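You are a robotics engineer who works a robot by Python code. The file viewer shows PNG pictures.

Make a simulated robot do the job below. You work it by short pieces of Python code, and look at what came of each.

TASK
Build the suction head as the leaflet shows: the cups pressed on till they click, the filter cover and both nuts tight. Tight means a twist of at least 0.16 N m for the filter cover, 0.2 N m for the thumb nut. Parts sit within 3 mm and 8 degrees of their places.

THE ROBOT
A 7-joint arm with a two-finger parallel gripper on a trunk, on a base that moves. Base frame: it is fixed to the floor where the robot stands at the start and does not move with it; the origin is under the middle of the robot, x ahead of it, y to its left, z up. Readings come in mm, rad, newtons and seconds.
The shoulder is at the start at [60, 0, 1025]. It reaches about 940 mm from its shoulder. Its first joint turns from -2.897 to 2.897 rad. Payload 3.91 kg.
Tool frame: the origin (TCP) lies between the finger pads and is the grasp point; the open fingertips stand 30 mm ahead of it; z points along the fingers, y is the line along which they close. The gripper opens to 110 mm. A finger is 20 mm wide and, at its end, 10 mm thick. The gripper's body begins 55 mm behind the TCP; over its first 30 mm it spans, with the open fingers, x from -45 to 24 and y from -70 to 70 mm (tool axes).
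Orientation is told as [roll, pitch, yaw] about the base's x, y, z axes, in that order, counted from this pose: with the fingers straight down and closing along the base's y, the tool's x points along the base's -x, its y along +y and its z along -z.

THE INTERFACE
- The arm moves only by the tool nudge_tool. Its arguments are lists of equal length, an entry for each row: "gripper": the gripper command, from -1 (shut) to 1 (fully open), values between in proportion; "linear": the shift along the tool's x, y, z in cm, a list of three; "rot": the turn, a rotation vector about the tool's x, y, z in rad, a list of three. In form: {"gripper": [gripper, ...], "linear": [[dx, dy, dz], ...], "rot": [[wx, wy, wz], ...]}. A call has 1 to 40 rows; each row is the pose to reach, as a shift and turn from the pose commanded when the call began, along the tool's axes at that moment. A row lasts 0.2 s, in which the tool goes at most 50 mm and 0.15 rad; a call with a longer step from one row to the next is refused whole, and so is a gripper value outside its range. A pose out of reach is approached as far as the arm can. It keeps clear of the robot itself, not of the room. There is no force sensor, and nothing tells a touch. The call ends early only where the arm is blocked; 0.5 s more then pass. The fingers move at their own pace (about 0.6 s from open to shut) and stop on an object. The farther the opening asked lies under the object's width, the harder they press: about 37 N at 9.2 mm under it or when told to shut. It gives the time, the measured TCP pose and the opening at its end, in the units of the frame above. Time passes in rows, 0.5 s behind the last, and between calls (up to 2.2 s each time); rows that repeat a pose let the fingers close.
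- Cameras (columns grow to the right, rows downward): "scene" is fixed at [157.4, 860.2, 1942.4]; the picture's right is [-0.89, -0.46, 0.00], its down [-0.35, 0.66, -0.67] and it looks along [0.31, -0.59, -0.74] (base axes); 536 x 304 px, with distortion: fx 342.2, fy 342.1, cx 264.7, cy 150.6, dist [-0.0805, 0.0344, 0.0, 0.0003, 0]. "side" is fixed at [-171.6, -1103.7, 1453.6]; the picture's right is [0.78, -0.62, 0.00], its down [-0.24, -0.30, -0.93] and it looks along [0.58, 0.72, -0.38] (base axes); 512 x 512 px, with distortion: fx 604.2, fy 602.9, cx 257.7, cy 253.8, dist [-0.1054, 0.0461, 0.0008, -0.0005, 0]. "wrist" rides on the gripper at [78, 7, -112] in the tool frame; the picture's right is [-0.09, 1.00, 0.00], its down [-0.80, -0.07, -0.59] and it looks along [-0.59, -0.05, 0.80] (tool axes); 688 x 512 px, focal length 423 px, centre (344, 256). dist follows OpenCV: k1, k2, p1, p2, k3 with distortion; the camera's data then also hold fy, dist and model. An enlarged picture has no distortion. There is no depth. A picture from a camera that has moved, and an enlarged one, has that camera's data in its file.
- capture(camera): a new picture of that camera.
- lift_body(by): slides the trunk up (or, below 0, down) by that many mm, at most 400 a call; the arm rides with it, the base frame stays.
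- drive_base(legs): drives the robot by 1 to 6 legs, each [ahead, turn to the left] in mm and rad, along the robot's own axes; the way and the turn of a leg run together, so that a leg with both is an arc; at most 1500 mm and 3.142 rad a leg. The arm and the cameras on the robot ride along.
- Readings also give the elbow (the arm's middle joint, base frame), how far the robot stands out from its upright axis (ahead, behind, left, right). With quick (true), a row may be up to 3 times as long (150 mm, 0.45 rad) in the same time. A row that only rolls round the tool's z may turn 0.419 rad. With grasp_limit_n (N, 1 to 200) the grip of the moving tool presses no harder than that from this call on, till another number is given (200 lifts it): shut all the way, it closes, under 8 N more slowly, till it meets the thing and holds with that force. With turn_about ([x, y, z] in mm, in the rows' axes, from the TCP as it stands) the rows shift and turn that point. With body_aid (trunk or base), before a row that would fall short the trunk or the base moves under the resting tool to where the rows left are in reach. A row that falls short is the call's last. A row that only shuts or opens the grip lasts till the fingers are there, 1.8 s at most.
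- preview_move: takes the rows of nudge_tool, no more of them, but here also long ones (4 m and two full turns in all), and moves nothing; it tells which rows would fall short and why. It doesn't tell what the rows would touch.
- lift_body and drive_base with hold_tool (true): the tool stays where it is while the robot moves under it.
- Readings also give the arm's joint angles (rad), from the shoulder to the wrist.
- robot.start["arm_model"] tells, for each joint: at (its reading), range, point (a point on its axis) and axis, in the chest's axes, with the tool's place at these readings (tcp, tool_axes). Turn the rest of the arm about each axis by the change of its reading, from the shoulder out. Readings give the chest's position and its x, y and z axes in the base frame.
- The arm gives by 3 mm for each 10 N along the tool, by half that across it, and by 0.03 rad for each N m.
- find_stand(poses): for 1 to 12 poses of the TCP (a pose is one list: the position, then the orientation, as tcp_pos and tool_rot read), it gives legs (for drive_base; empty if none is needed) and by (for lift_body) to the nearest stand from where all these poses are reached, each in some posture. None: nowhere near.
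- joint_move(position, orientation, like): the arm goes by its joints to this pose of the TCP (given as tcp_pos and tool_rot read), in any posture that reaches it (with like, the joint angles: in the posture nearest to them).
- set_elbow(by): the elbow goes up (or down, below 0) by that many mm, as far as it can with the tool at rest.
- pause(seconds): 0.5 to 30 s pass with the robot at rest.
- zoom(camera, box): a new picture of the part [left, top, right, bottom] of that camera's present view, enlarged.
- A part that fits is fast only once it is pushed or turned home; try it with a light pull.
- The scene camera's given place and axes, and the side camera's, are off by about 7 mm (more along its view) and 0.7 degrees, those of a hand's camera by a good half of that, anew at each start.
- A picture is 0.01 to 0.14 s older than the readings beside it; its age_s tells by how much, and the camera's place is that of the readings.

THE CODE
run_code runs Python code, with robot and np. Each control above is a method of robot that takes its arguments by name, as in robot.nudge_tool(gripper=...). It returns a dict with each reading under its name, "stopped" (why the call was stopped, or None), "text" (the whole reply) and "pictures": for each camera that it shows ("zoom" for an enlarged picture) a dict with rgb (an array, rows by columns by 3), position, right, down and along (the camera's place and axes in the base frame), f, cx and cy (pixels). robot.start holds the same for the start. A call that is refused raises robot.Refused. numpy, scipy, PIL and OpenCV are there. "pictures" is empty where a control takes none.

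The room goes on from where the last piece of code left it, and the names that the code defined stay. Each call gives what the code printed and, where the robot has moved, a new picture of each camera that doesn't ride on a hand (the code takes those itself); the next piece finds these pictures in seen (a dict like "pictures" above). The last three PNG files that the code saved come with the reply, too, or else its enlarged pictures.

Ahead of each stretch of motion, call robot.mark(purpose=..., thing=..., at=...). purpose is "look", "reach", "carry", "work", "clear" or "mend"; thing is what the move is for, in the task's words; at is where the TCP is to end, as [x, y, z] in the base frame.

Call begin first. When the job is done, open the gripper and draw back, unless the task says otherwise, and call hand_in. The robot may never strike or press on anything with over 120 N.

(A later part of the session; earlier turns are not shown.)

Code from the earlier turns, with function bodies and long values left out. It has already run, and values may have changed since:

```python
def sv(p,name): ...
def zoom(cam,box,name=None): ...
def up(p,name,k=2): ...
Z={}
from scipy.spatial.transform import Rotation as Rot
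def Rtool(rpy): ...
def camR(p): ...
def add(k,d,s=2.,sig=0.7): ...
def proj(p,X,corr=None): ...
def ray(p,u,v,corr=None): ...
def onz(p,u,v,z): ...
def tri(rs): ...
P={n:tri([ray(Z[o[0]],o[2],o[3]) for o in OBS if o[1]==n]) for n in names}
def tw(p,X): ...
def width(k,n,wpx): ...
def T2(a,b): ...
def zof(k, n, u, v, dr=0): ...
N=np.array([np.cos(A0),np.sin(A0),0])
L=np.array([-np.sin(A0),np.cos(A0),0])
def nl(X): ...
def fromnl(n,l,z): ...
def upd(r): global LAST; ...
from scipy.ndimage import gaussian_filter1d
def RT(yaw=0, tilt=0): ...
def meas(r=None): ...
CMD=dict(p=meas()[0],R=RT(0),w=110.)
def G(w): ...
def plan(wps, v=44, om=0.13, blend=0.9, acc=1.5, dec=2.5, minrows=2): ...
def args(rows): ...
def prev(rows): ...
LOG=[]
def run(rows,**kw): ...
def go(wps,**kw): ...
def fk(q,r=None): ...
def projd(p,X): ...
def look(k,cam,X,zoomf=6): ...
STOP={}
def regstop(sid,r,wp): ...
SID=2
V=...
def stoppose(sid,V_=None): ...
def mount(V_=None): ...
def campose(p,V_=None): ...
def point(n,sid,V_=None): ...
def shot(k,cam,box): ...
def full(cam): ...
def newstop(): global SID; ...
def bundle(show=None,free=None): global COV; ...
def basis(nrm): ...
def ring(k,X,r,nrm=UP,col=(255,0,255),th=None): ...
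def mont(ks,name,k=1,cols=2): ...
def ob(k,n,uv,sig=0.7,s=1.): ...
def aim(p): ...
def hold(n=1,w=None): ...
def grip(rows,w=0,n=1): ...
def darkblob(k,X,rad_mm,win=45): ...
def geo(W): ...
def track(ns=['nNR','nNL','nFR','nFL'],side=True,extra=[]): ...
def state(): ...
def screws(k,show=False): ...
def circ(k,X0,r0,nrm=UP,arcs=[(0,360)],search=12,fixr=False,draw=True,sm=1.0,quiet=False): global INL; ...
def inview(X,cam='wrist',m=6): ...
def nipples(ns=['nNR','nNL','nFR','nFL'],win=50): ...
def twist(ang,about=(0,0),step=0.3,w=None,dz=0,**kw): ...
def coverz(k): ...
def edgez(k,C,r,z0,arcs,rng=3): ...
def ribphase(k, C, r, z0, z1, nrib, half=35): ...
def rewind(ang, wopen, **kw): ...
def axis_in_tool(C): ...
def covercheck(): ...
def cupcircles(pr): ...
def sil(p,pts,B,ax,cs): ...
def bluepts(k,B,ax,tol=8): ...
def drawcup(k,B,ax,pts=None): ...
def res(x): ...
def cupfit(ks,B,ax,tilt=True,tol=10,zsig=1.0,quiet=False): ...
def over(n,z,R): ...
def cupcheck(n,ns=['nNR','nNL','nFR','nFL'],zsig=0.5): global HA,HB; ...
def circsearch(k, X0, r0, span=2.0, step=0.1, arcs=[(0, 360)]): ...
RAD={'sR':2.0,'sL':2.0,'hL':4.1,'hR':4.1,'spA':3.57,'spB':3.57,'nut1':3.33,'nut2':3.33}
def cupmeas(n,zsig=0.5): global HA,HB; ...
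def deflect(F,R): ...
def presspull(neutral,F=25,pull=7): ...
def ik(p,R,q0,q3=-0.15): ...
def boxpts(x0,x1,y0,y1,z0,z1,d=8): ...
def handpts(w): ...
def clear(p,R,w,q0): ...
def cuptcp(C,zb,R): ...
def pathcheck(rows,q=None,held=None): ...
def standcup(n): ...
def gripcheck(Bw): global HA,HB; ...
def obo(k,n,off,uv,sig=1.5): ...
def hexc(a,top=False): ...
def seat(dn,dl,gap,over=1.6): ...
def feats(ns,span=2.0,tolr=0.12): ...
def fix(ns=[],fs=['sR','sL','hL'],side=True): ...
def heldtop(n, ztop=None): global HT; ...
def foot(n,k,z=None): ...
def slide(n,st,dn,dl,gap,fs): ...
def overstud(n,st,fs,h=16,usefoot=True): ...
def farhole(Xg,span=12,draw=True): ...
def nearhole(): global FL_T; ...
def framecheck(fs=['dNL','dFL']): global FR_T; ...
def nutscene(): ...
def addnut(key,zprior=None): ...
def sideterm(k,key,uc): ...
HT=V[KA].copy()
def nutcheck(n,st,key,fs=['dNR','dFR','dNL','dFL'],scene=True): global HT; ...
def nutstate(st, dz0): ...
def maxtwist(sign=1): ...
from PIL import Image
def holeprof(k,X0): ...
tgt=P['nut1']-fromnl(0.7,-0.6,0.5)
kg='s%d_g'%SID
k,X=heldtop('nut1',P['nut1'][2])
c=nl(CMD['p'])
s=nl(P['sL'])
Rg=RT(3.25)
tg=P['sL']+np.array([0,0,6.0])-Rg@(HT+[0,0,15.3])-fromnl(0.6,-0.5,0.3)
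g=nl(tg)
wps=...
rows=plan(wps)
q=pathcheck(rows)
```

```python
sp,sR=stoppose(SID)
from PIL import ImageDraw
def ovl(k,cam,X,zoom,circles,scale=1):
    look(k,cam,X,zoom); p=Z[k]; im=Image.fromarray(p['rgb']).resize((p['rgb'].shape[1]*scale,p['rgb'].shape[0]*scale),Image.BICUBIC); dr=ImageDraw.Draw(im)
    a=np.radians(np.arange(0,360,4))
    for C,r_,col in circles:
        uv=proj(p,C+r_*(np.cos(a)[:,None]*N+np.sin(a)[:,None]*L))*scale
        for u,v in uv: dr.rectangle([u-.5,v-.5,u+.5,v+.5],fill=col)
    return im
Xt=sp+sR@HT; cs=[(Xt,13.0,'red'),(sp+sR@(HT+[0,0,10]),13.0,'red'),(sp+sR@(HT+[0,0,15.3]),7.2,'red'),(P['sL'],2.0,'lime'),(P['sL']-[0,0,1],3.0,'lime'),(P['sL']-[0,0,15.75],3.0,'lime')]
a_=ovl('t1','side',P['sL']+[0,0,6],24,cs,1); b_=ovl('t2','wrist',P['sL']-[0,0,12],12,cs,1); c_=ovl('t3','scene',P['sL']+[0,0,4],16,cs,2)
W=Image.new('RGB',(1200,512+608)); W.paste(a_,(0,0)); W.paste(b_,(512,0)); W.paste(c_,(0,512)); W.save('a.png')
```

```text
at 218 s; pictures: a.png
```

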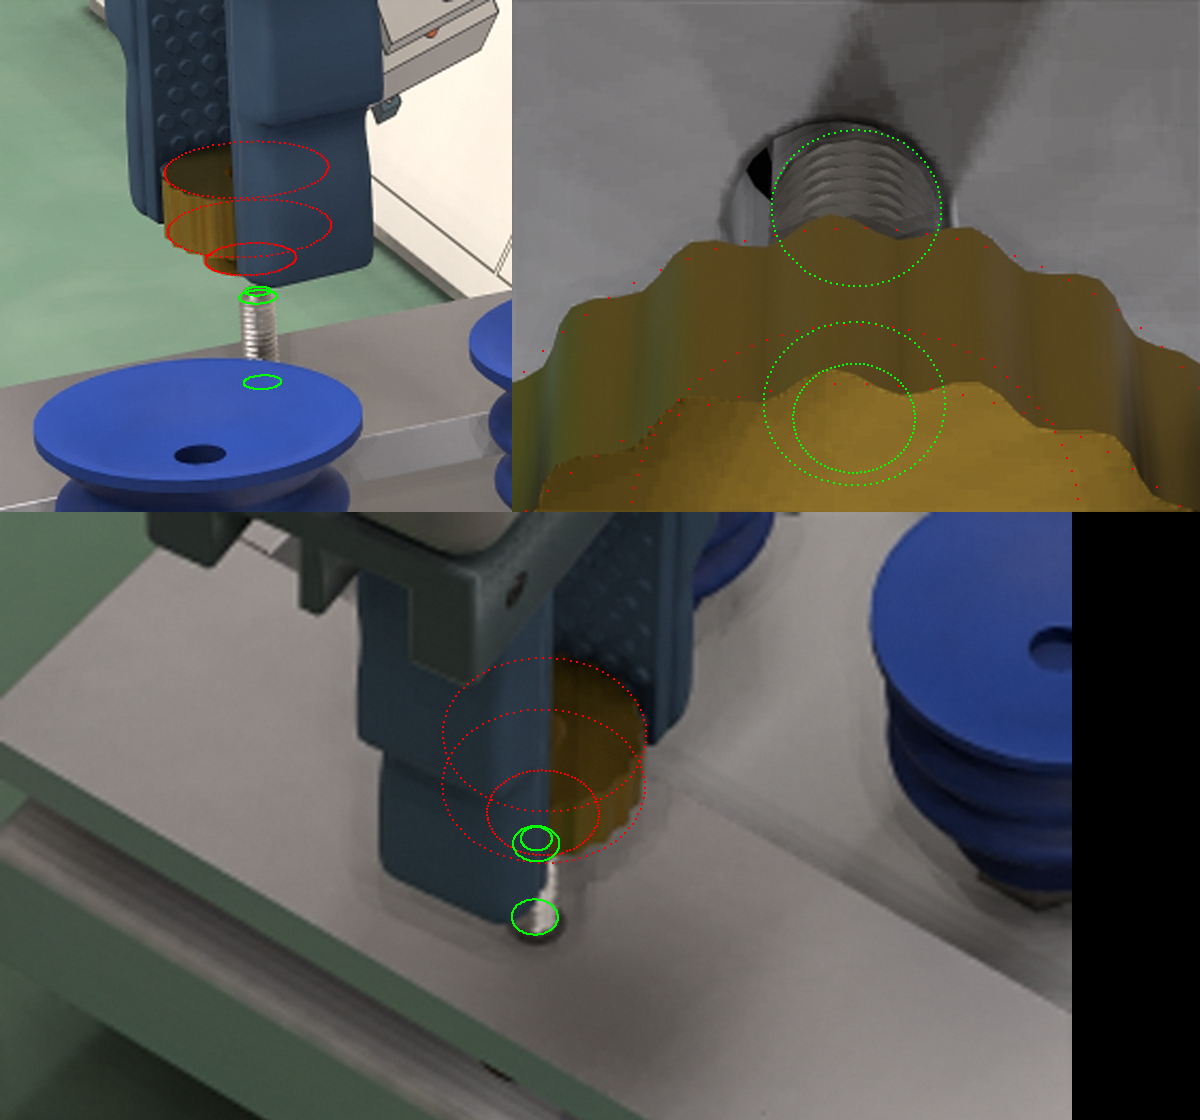

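```python
key=('t','nutB')
HT0=HT.copy()
p1=CMD['p']+fromnl(0.85,0.1,-2.5); p2=CMD['p']+fromnl(0.85,0.1,-12)
rows=plan([(p1,None,0,4),(p2,None,0,3.5)],blend=0.3,acc=1.0,dec=1.5)
r=run(rows)
V.setdefault(key,HT.copy())
d=nutcheck('nut1','sL',key,scene=False)
```

```text
t 219.4 tcp [539.7  85.4 951.2] nl [516.98 176.92 951.2 ] rot [-0.005, -0.001, 3.074] w 25.6 stop None
   q [0.663, 0.588, 1.4, 2.222, -0.73, 0.949, -2.066] elbow [360.9, -156.7, 1335.3] chest [127.4, -10.1, 1024.3]
   err nl [ 0.75 -1.17  0.17] rot(mrad, base) [ 5.06  0.67 -3.21]
stop 83 nl [516.44 177.59 951.61] -cmd [ 0.2  -0.49  0.58] tcp-cam [ 1.09 -1.35 -0.83] rot-cmd [ 5.73  3.54 -2.91]
   dNL ok [0.42 0.7  0.  ] 3.95
   dFL ok [0.02 0.72 0.  ] 3.96
   sL rejected 1.97 0.41
rms 0.41978941948831816
held top in tool [-0.23  0.06 17.97] r 3.34 inl 1.00
true [516.63 177.24 952.27] -cmd [ 0.39 -0.84  1.24] rot [ 5.57  3.55 -3.11]
bottom - stud top [ 0.5  -0.12 -5.04] above frame 10.71
at 219 s; pictures: scene, side, a.png
```

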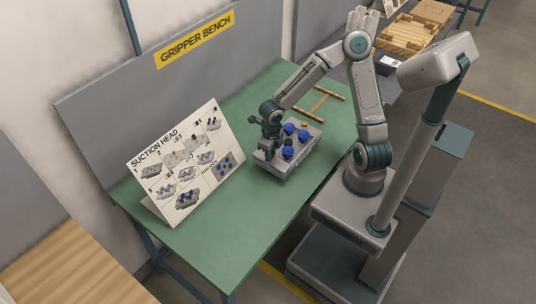

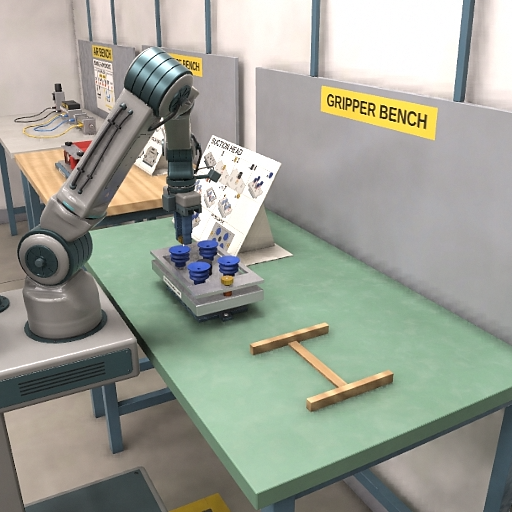

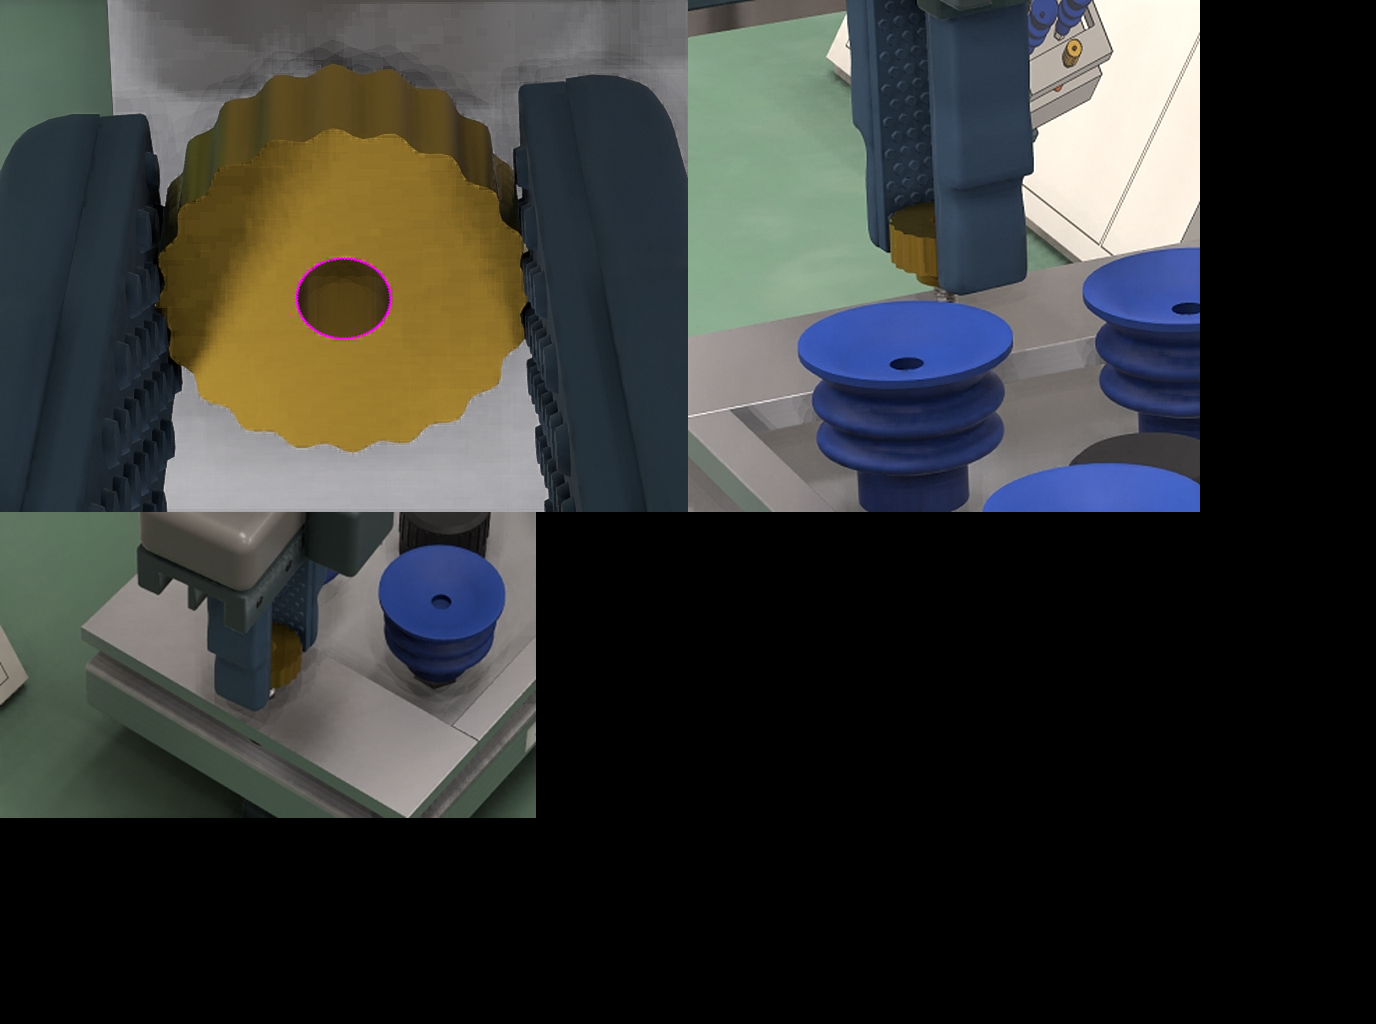

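```python
p2=CMD['p']+fromnl(-0.45,0.05,-8.2)
rows=plan([(p2,None,0,3.5)],acc=1.0,dec=1.5)
r=run(rows)
dz,ax=nutstate('sL',2.9); print(maxtwist(1))
```

```text
t 220.4 tcp [538.8  87.2 944.8] nl [515.78 178.54 944.8 ] rot [0.001, 0.0, 3.075] w 25.6 stop None
   q [0.641, 0.592, 1.374, 2.229, -0.747, 0.935, -2.051] elbow [363.4, -152.5, 1337.2] chest [127.1, -10.3, 1024.4]
   err nl [-0.    0.4   1.97] rot(mrad, base) [-1.    0.07 -2.21]
stop 84 nl [515.46 177.99 944.93] -cmd [-0.33 -0.15  2.09] tcp-cam [ 0.65  1.1  -0.25] rot-cmd [-0.77  1.54 -2.04]
nut top over stud top 2.93 inl 0.99 0.93 lobes 1.3 deg (0.18) axis in tool [-0.27  0.07 17.95]
every row is in reach -> 6.6
6.6000000000000005
at 220 s; pictures: scene, side, a.png
```

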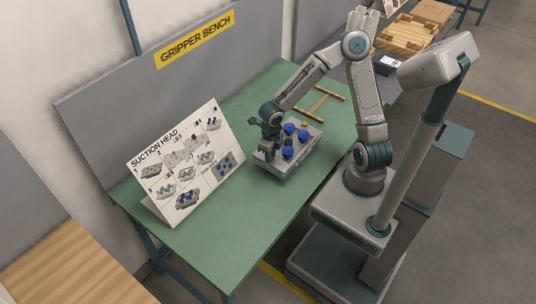

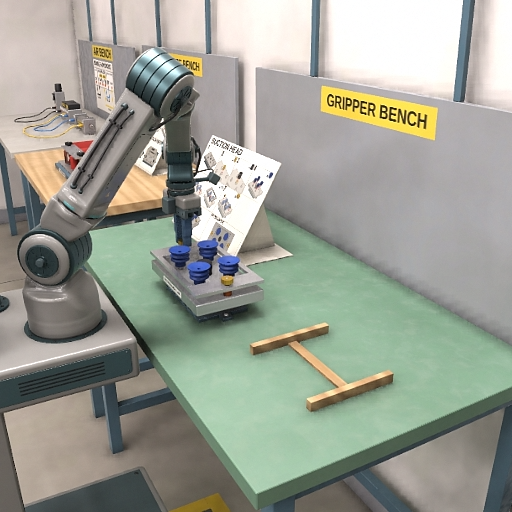

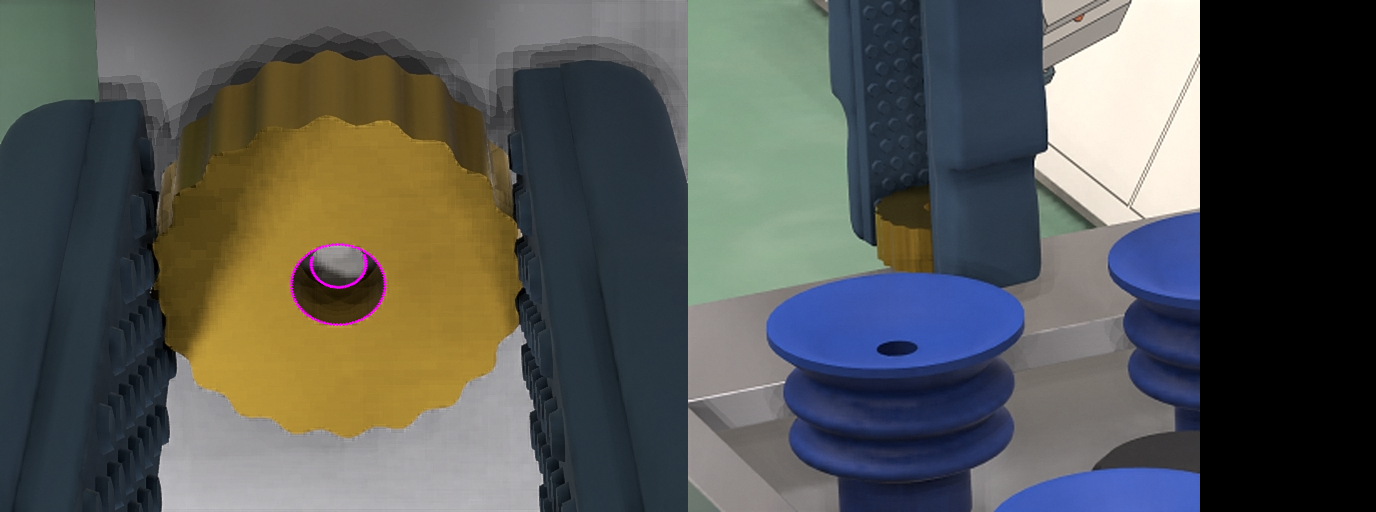

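```python
def holephase(st,dz0):
    a,rad,Xh=holeprof('w%d_n'%SID,P[st]+[0,0,dz0]); d=np.clip(rad-gaussian_filter1d(rad,14,mode='wrap'),-0.08,0.08); h=(d*np.exp(16j*a)).mean()
    print('hole phase (world, mod 22.5) %.1f amp %.1f'%(np.degrees(np.angle(h))/16,1000*abs(h))); return np.degrees(np.angle(h))/16
PH=[holephase('sL',2.9)]
robot.mark(purpose="work",thing="thumb nut",at=[float(x) for x in CMD['p']])
r=twist(5.8,about=(0,0),step=0.33); TOT=5.8
nutstate('sL',2.0); PH.append(holephase('sL',2.0))
```

```text
hole phase (world, mod 22.5) -3.7 amp 12.1
t 224.6 tcp [539.3  85.7 943. ] nl [516.54 177.15 943.  ] rot [-0.003, 0.001, -2.722] w 25.5 stop None
   q [-0.497, 0.197, -0.031, 2.231, 0.012, 0.714, 3.005] elbow [292.5, 14.0, 1388.5] chest [127.0, -10.8, 1023.8]
   err nl [ 0.75 -0.99  0.17] rot(mrad) [3.05 0.84 0.79]
stop 85 nl [516.66 177.56 943.62] -cmd [ 0.88 -0.57  0.79] tcp-cam [-0.25 -0.84 -1.24] rot-cmd [1.95 1.68 0.1 ]
nut top over stud top 1.98 inl 0.88 0.86 lobes 0.1 deg (0.18) axis in tool [-0.13  0.06 17.59]
hole phase (world, mod 22.5) 1.9 amp 9.9
at 225 s; pictures: scene, side, a.png
```

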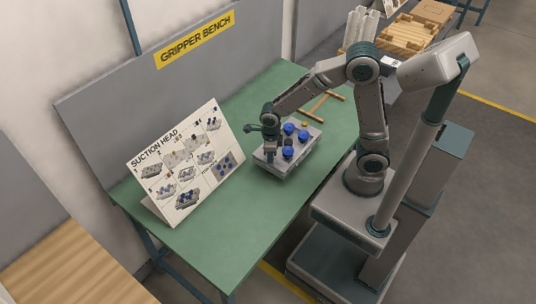

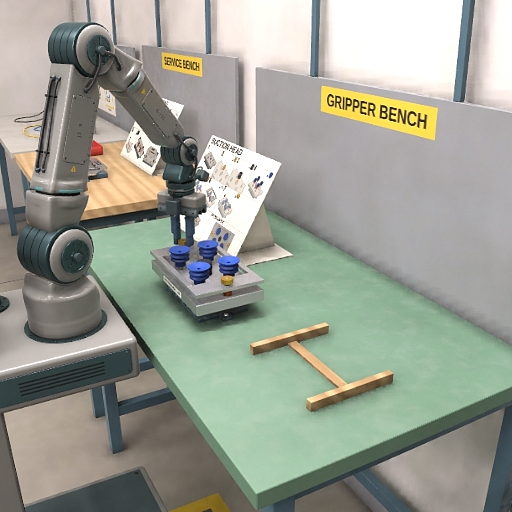

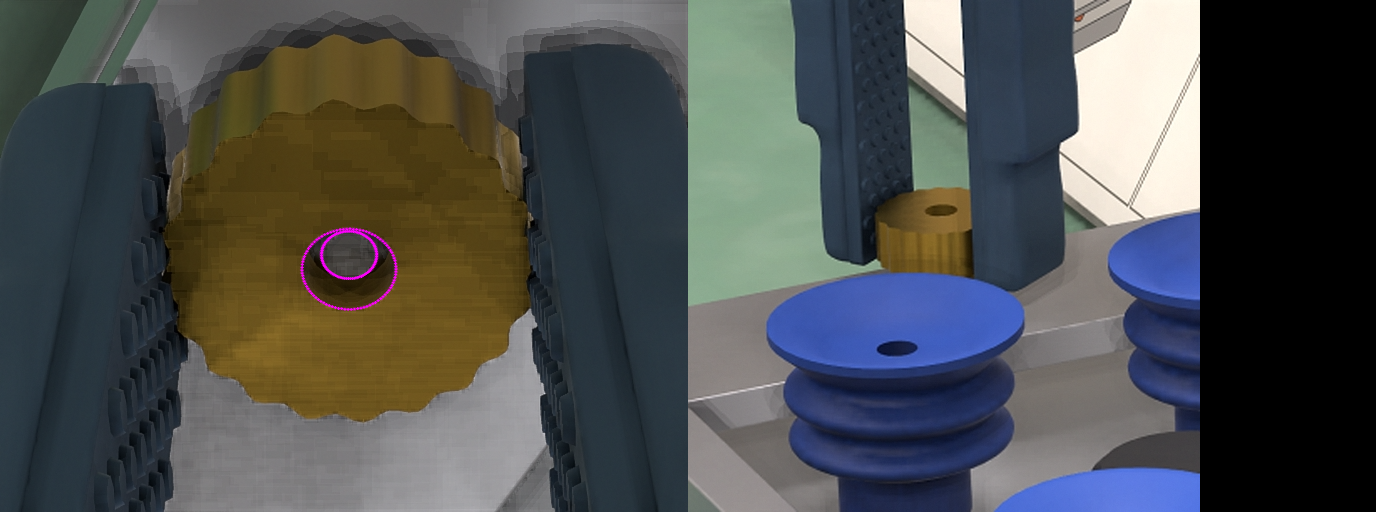

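```python
exp=1.98
for i in range(3):
    r=rewind(5.2,35)
    if r['stopped'] or not 24<r['gripper_width']<27: break
    r=twist(5.2,about=(0,0),step=0.33,dz=0.3); TOT+=5.2; exp-=5.2/2/np.pi
    dz,ax=nutstate('sL',exp); PH.append(holephase('sL',exp)); print('expected',exp)
    if r['stopped'] or abs(dz-exp)>0.35 or np.abs(ax[:2]).max()>2: break
```

```text
t 229.4 tcp [539.4  85.9 942.6] nl [516.6  177.36 942.6 ] rot [0.003, 0.007, 2.477] w 25.4 stop None
   q [0.274, 0.283, 0.84, 2.236, -0.321, 0.738, -1.869] elbow [317.0, -55.0, 1381.7] chest [126.3, -11.2, 1024.0]
   err nl [ 0.81 -0.77 -0.23] rot(mrad) [-5.95 -4.75 -0.22]
t 233.1 tcp [538.8  87.  942.6] nl [515.82 178.34 942.6 ] rot [-0.003, -0.003, -2.733] w 25.3 stop None
   q [-0.548, 0.206, -0.087, 2.232, 0.033, 0.709, 2.995] elbow [294.9, 16.1, 1386.8] chest [126.0, -11.1, 1024.1]
   err nl [0.03 0.21 0.07] rot(mrad) [  0.84   4.16 -10.22]
stop 86 nl [515.78 178.55 942.39] -cmd [-0.01  0.41 -0.15] tcp-cam [ 0.09 -0.41  0.43] rot-cmd [ 0.54  5.56 -9.58]
nut top over stud top 1.14 inl 0.98 1.00 lobes 8.8 deg (0.18) axis in tool [-0.6  -0.02 17.2 ]
hole phase (world, mod 22.5) -2.0 amp 11.7
expected 1.1523942959221443
t 237.6 tcp [538.4  86.2 943. ] nl [515.56 177.48 943.  ] rot [0.006, 0.0, 2.477] w 25.1 stop None
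   q [0.274, 0.29, 0.84, 2.231, -0.323, 0.747, -1.864] elbow [321.0, -55.9, 1381.8] chest [126.0, -11.4, 1024.0]
   err nl [-0.22 -0.65  0.47] rot(mrad) [-5.29  2.83 -0.21]
t 241.4 tcp [539.4  85.8 941.6] nl [516.62 177.26 941.6 ] rot [-0.003, -0.002, -2.729] w 25.0 stop None
   q [-0.552, 0.204, -0.089, 2.234, 0.031, 0.705, 2.993] elbow [293.6, 16.8, 1387.3] chest [126.3, -11.2, 1023.9]
   err nl [ 0.83 -0.87 -0.63] rot(mrad) [ 1.39  3.33 -6.22]
stop 87 nl [516.64 178.21 942.  ] -cmd [ 0.86  0.08 -0.23] tcp-cam [-0.05 -1.9  -0.8 ] rot-cmd [ 1.16  3.35 -5.78]
nut top over stud top 0.33 inl 0.98 0.99 lobes -0.5 deg (0.18) axis in tool [-0.75  0.01 17.63]
hole phase (world, mod 22.5) -5.8 amp 13.0
expected 0.32478859184428843
t 246.5 tcp [539.1  87.3 942.6] nl [516.06 178.69 942.6 ] rot [0.004, -0.004, 2.477] w 25.0 stop None
   q [0.255, 0.283, 0.813, 2.232, -0.302, 0.74, -1.887] elbow [316.9, -50.5, 1378.4] chest [126.2, -11.3, 1024.5]
   err nl [0.28 0.55 0.37] rot(mrad) [-1.64  5.41 -0.2 ]
t 250.3 tcp [538.9  85.3 941.9] nl [516.21 176.68 941.9 ] rot [0.0, -0.002, -2.731] w 25.0 stop None
   q [-0.572, 0.204, -0.112, 2.236, 0.037, 0.703, 2.988] elbow [293.1, 18.7, 1391.1] chest [126.2, -11.0, 1024.4]
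   err nl [ 0.42 -1.45 -0.03] rot(mrad) [-1.11  1.66 -8.21]
stop 88 nl [516.22 177.81 942.19] -cmd [ 0.43 -0.33  0.26] tcp-cam [-0.01 -2.25 -0.57] rot-cmd [-0.37  2.2  -7.63]
nut top over stud top -0.49 inl 0.89 0.96 lobes -8.6 deg (0.18) axis in tool [-0.36  0.01 18.63]
hole phase (world, mod 22.5) 11.0 amp 12.9
expected -0.5028171122335674
at 250 s; pictures: scene, side, a.png
```

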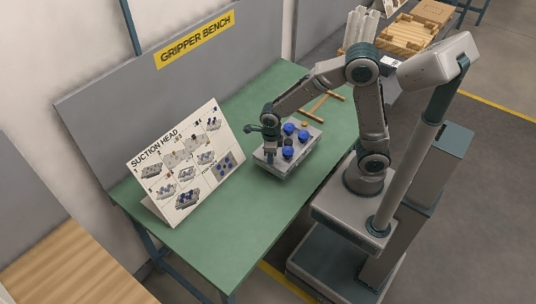

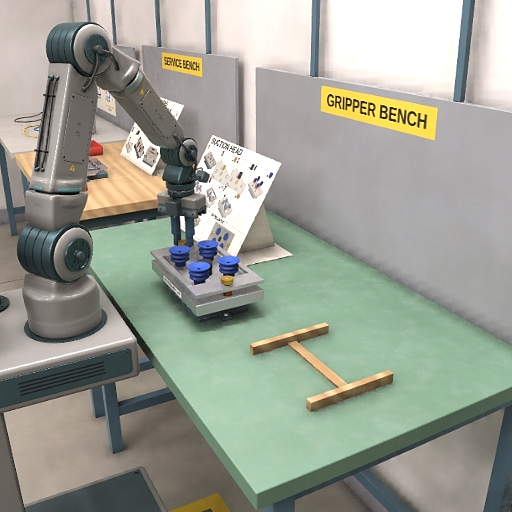

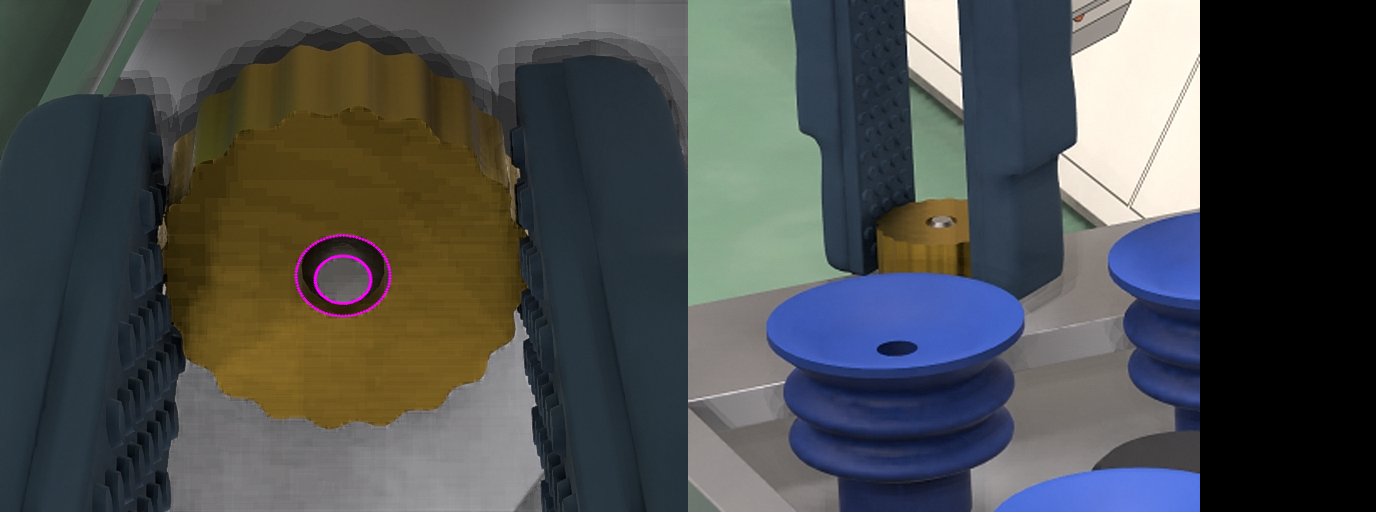

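```python
r=rewind(5.2,35,grasp_limit_n=200)
nutstate('sL',-0.5); ph0=holephase('sL',-0.5)
# last stroke: brisk at first, easing off as the nut seats
ang=4.9; steps=np.array([.15,.32,.33,.33,.33,.33,.33,.33,.33,.32,.30,.27,.24,.21,.19,.17,.15,.13,.09,.05]); s=np.cumsum(steps); s*=ang/s[-1]
r=robot.nudge_tool(gripper=[-1]*len(s),linear=[[0,0,float(0.05*x/ang)] for x in s],rot=[[0,0,float(x)] for x in s])
CMD['p']=CMD['p']+CMD['R'][:,2]*0.5; CMD['R']=CMD['R']@Rot.from_rotvec([0,0,ang]).as_matrix(); upd(r); LOG.append((dict(CMD),r)); TOT+=ang
nutstate('sL',-1.1); ph1=holephase('sL',-1.1)
```

```text
t 254.4 tcp [539.   85.1 941.9] nl [516.34 176.5  941.9 ] rot [0.005, -0.001, 2.481] w 24.7 stop None
   q [0.271, 0.29, 0.836, 2.232, -0.321, 0.742, -1.871] elbow [317.6, -51.3, 1379.6] chest [125.9, -11.3, 1024.1]
   err nl [ 0.56 -1.63 -0.03] rot(mrad) [-3.94  3.23  3.79]
stop 89 nl [516.4  177.24 941.61] -cmd [ 0.61 -0.89 -0.32] tcp-cam [-0.11 -1.48  0.59] rot-cmd [-2.77  3.01  3.23]
nut top over stud top -0.50 inl 1.00 1.00 lobes 2.0 deg (0.18) axis in tool [-0.11  0.08 18.06]
hole phase (world, mod 22.5) 10.5 amp 11.3
t 258.8 tcp [538.2  86.5 940.8] nl [515.31 177.74 940.8 ] rot [0.002, -0.001, -2.412] w 24.8 stop None
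   q [-0.513, 0.204, -0.044, 2.236, 0.01, 0.703, 2.7] elbow [296.1, 14.4, 1390.9] chest [126.3, -11.3, 1024.1]
stop 90 nl [515.89 178.21 941.2 ] -cmd [ 0.1   0.08 -0.23] tcp-cam [-1.14 -0.94 -0.8 ] rot-cmd [-2.47 -0.18 10.71]
nut top over stud top -1.15 inl 0.77 0.94 lobes 6.7 deg (0.18) axis in tool [-0.32  0.06 18.3 ]
hole phase (world, mod 22.5) 9.8 amp 11.7
at 259 s; pictures: scene, side, a.png
```

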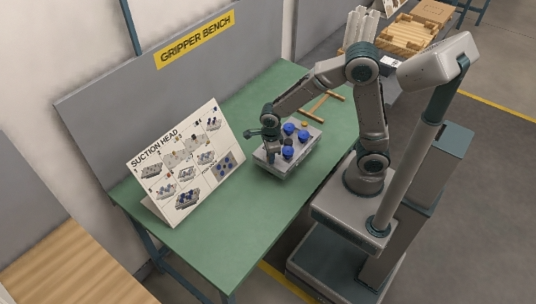

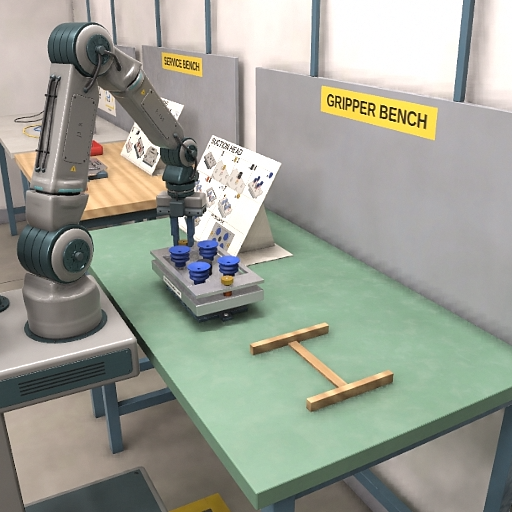

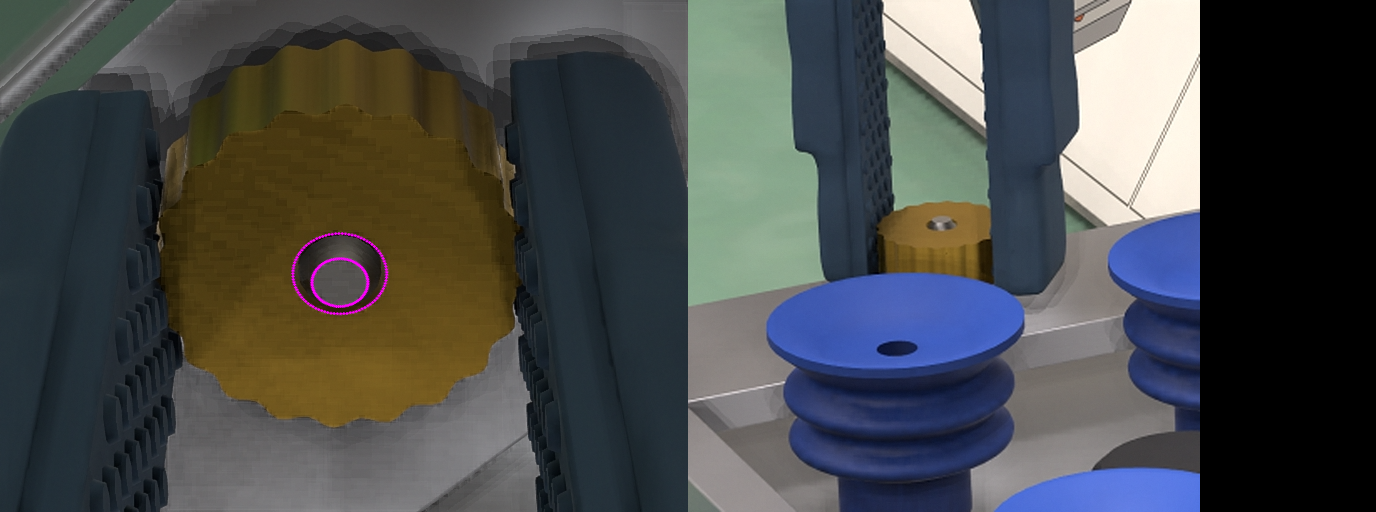

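```python
y0=LOG[-1][1]['tool_rot'][2]; q0=LOG[-1][1]['joint angles']
robot.mark(purpose="clear",thing="thumb nut",at=[float(x) for x in CMD['p']+np.array([0,0,120])])
r=run([(CMD['p'],CMD['R'],46)])
print('spring-back mrad',1000*(r['tool_rot'][2]-y0),'Nm',(y0-r['tool_rot'][2])/0.03, np.array(r['joint angles'])-q0)
nutstate('sL',-1.1); holephase('sL',-1.1)
```

```text
t 259.3 tcp [538.2  86.7 940.7] nl [515.28 177.94 940.7 ] rot [0.001, -0.002, -2.421] w 46.1 stop None
   q [-0.515, 0.204, -0.045, 2.234, 0.012, 0.703, 2.709] elbow [296.1, 14.4, 1390.9] chest [126.2, -11.2, 1024.1]
   err nl [-0.51 -0.19 -0.73] rot(mrad, base) [-2.07  0.84  1.79]
spring-back mrad -8.999999999999897 Nm 0.2999999999999966 [-0.    0.   -0.   -0.    0.    0.    0.01]
stop 91 nl [515.88 178.81 941.16] -cmd [ 0.1   0.67 -0.28] tcp-cam [-1.2  -1.73 -0.91] rot-cmd [-2.64  1.49  0.95]
nut top over stud top -1.14 inl 0.80 0.83 lobes 6.1 deg (0.17) axis in tool [-0.54  0.18 18.25]
hole phase (world, mod 22.5) 9.3 amp 10.3
at 259 s; pictures: scene, side, a.png
```

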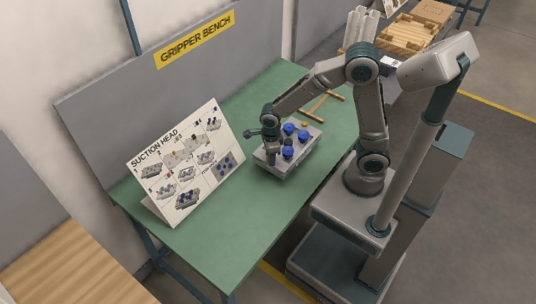

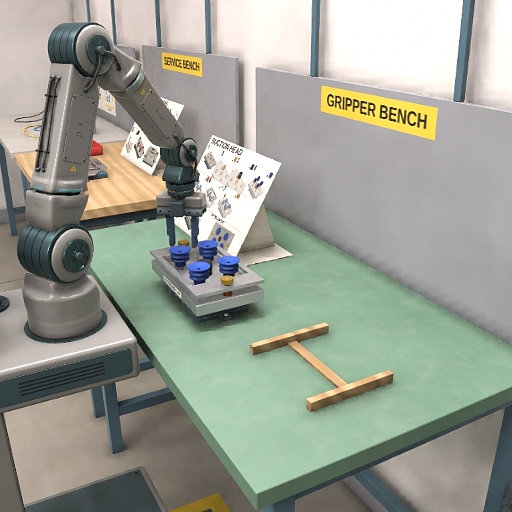

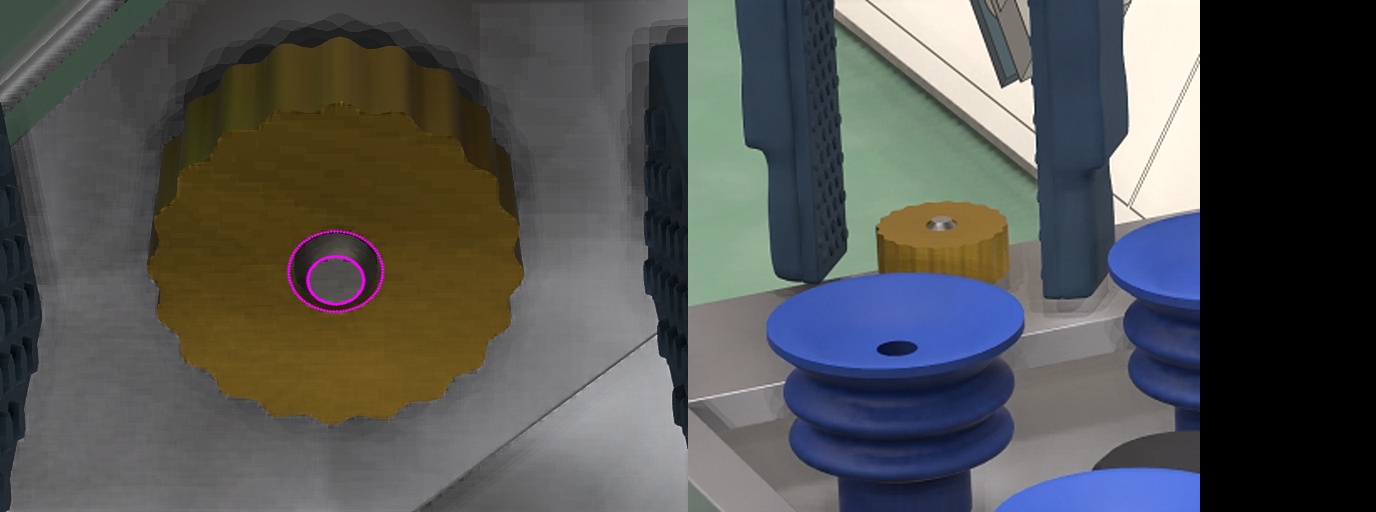

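```python
c=nl(CMD['p'])
end=fromnl(c[0]-25,c[1]+15,1080)
rows=plan([(fromnl(c[0],c[1],990),None,50,30),(end,None,100,40)])
prev(rows); pathcheck(rows)
robot.mark(purpose="clear",thing="suction head",at=[float(x) for x in end])
r=run(rows)
C=fromnl(515.7,55,905)
look('f1','side',C,3.6); look('f2','scene',C,5); 
mont(['f1','f2'],'a.png',k=[2,2])
w=robot.capture(camera='wrist')['pictures']['wrist']; Image.fromarray(w['rgb']).save('b.png')
look('f3','scene',fromnl(720,330,950),2.2); mont(['f3'],'c.png',k=2)
```

```text
6 rows; every row is in reach
{'hand_leaf': 125.22, 'wrist_leaf': 168.28, 'arm_leaf': 216.79, 'board': 364.05, 'q4': 2.06, 'q6': 0.74, 'err': 0.0}
t 261.0 tcp [ 517.7  103.2 1081.7] nl [ 492.25  190.67 1081.7 ] rot [0.005, 0.003, -2.425] w 100.7 stop None
   q [-0.55, -0.04, -0.012, 2.066, -0.003, 1.11, 2.789] elbow [209.3, -13.4, 1406.6] chest [126.3, -11.2, 1024.0]
   err nl [ 1.46 -2.46  1.7 ] rot(mrad, base) [-1.79 -5.55 -2.22]
at 261 s; pictures: scene, side, b.png, c.png
```

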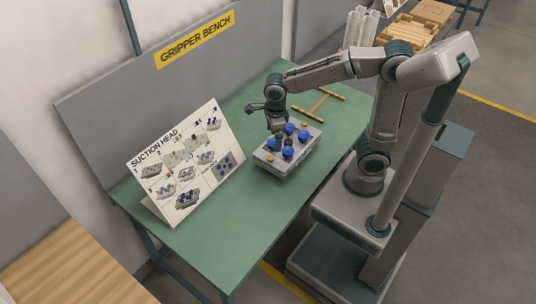

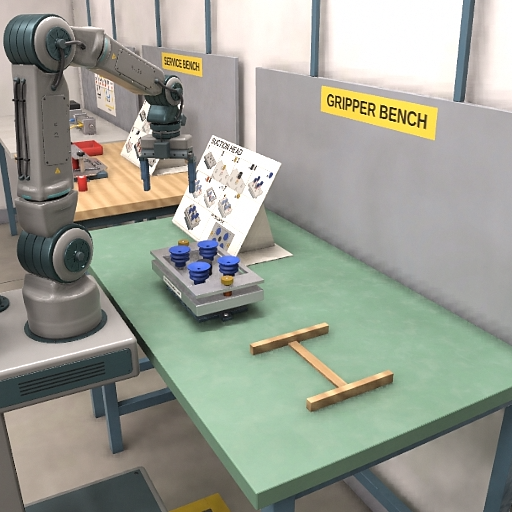

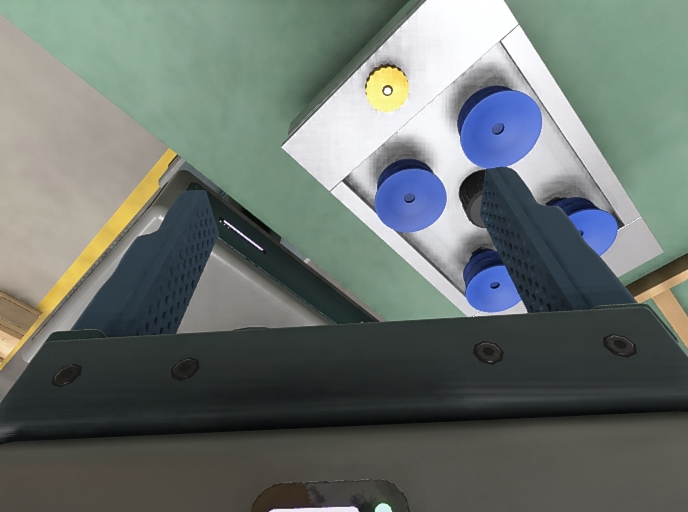

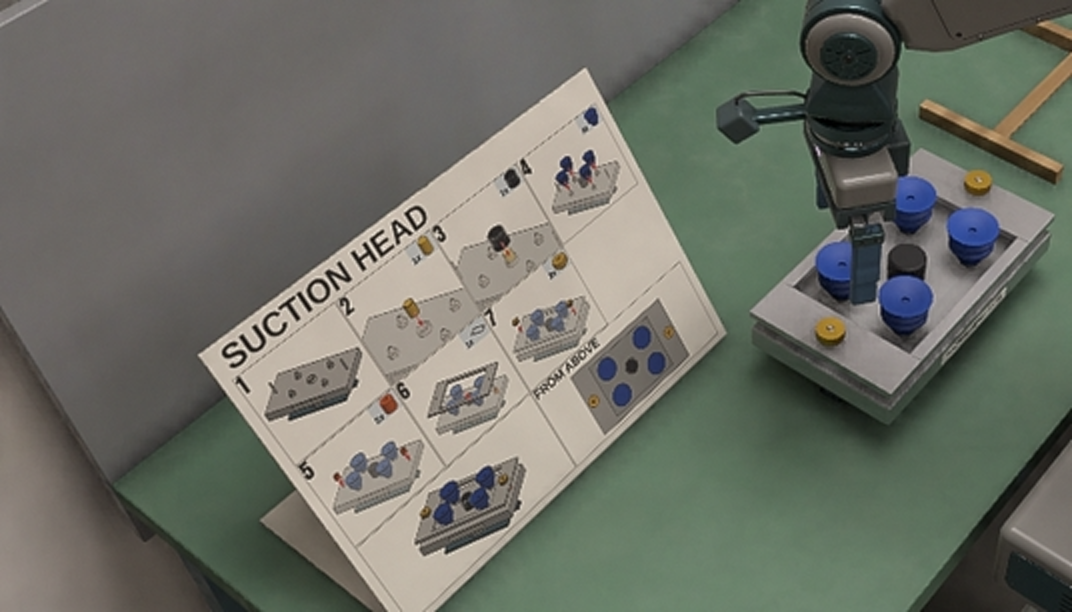

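```python
look('f1','side',C,3.8); look('f2','scene',C,5)
for n in ['dNR','dFR','dNL','dFL']:
    k='fz'+n; look(k,'side',P[n],10)
    X,r_,uv=circ(k,circsearch(k,P[n],RAD[n],2.0),RAD[n],search=3,fixr=True,quiet=True)
    print(n,nl(P[n]),'offset now',nl(X-P[n]),'inl %.2f'%INL)
mont(['f1'],'d.png',k=2); mont(['f2'],'e.png',k=2)
```

```text
dNR [479.61  -0.47 926.45] offset now [-0.04  0.07  0.  ] inl 0.99
dFR [551.59  -0.51 926.43] offset now [0.02 0.03 0.  ] inl 1.00
dNL [479.61 111.49 926.41] offset now [ 0.01 -0.09  0.  ] inl 1.00
dFL [551.63 111.48 926.49] offset now [-0.07 -0.12  0.  ] inl 1.00
at 261 s; pictures: d.png, e.png
```

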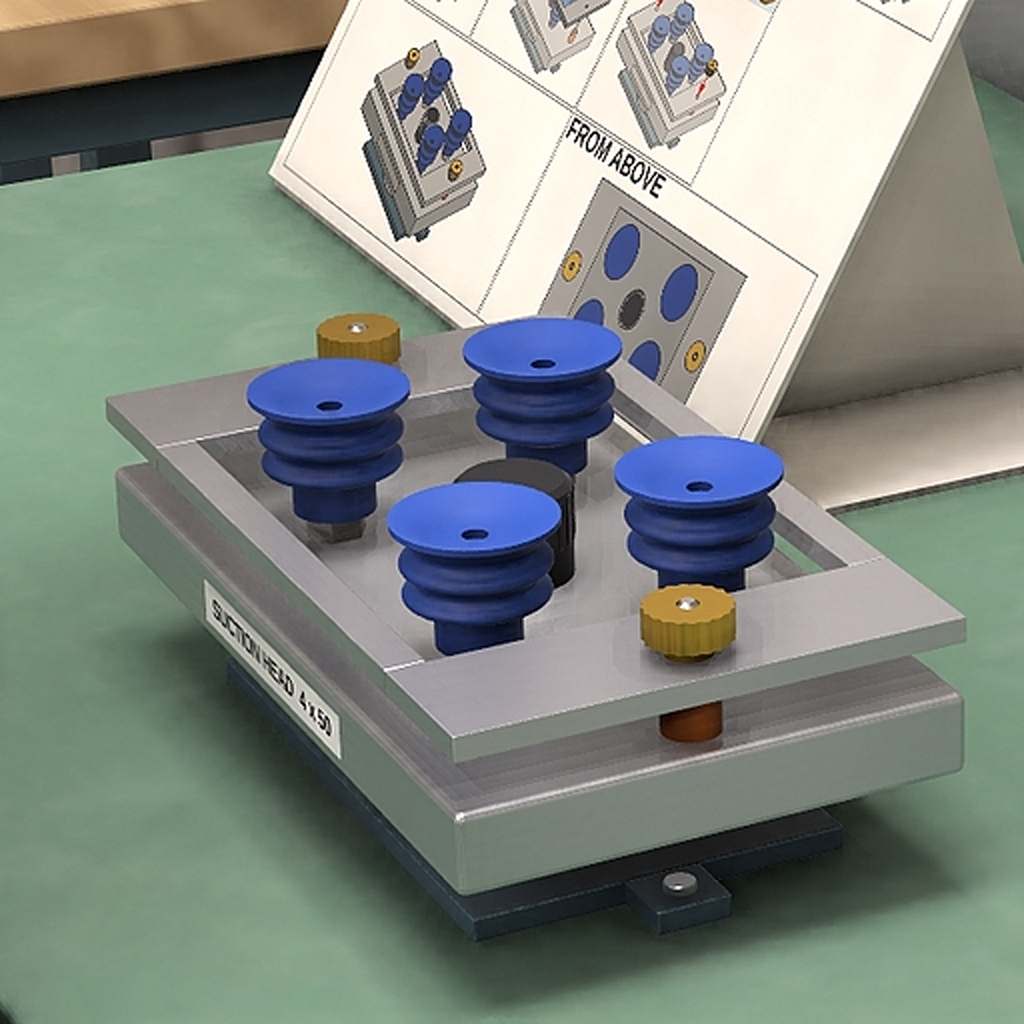

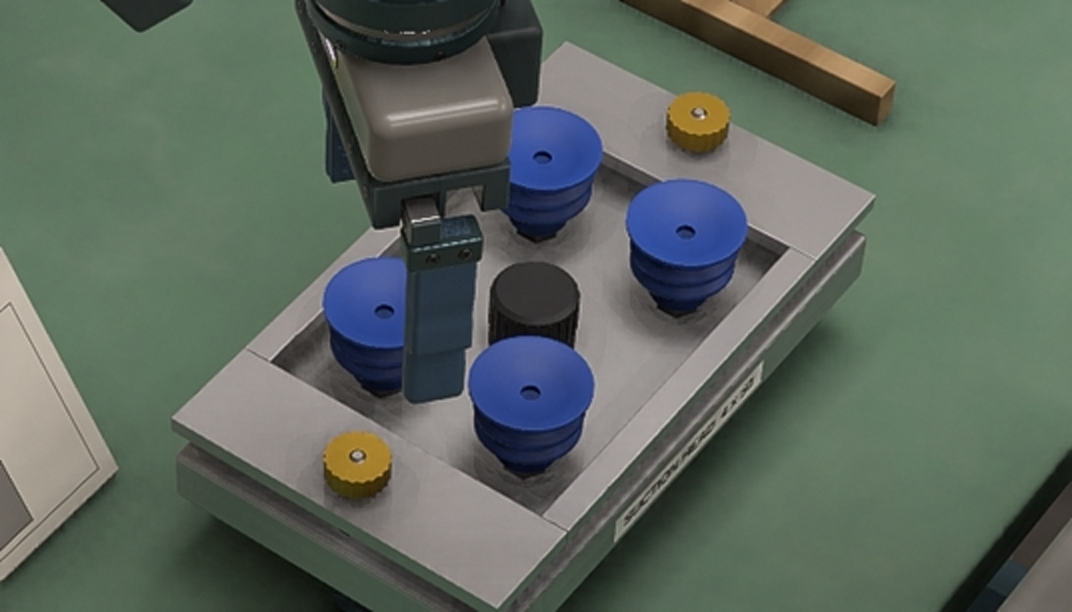

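Request:
hand_in()

```text
Handed in.
```

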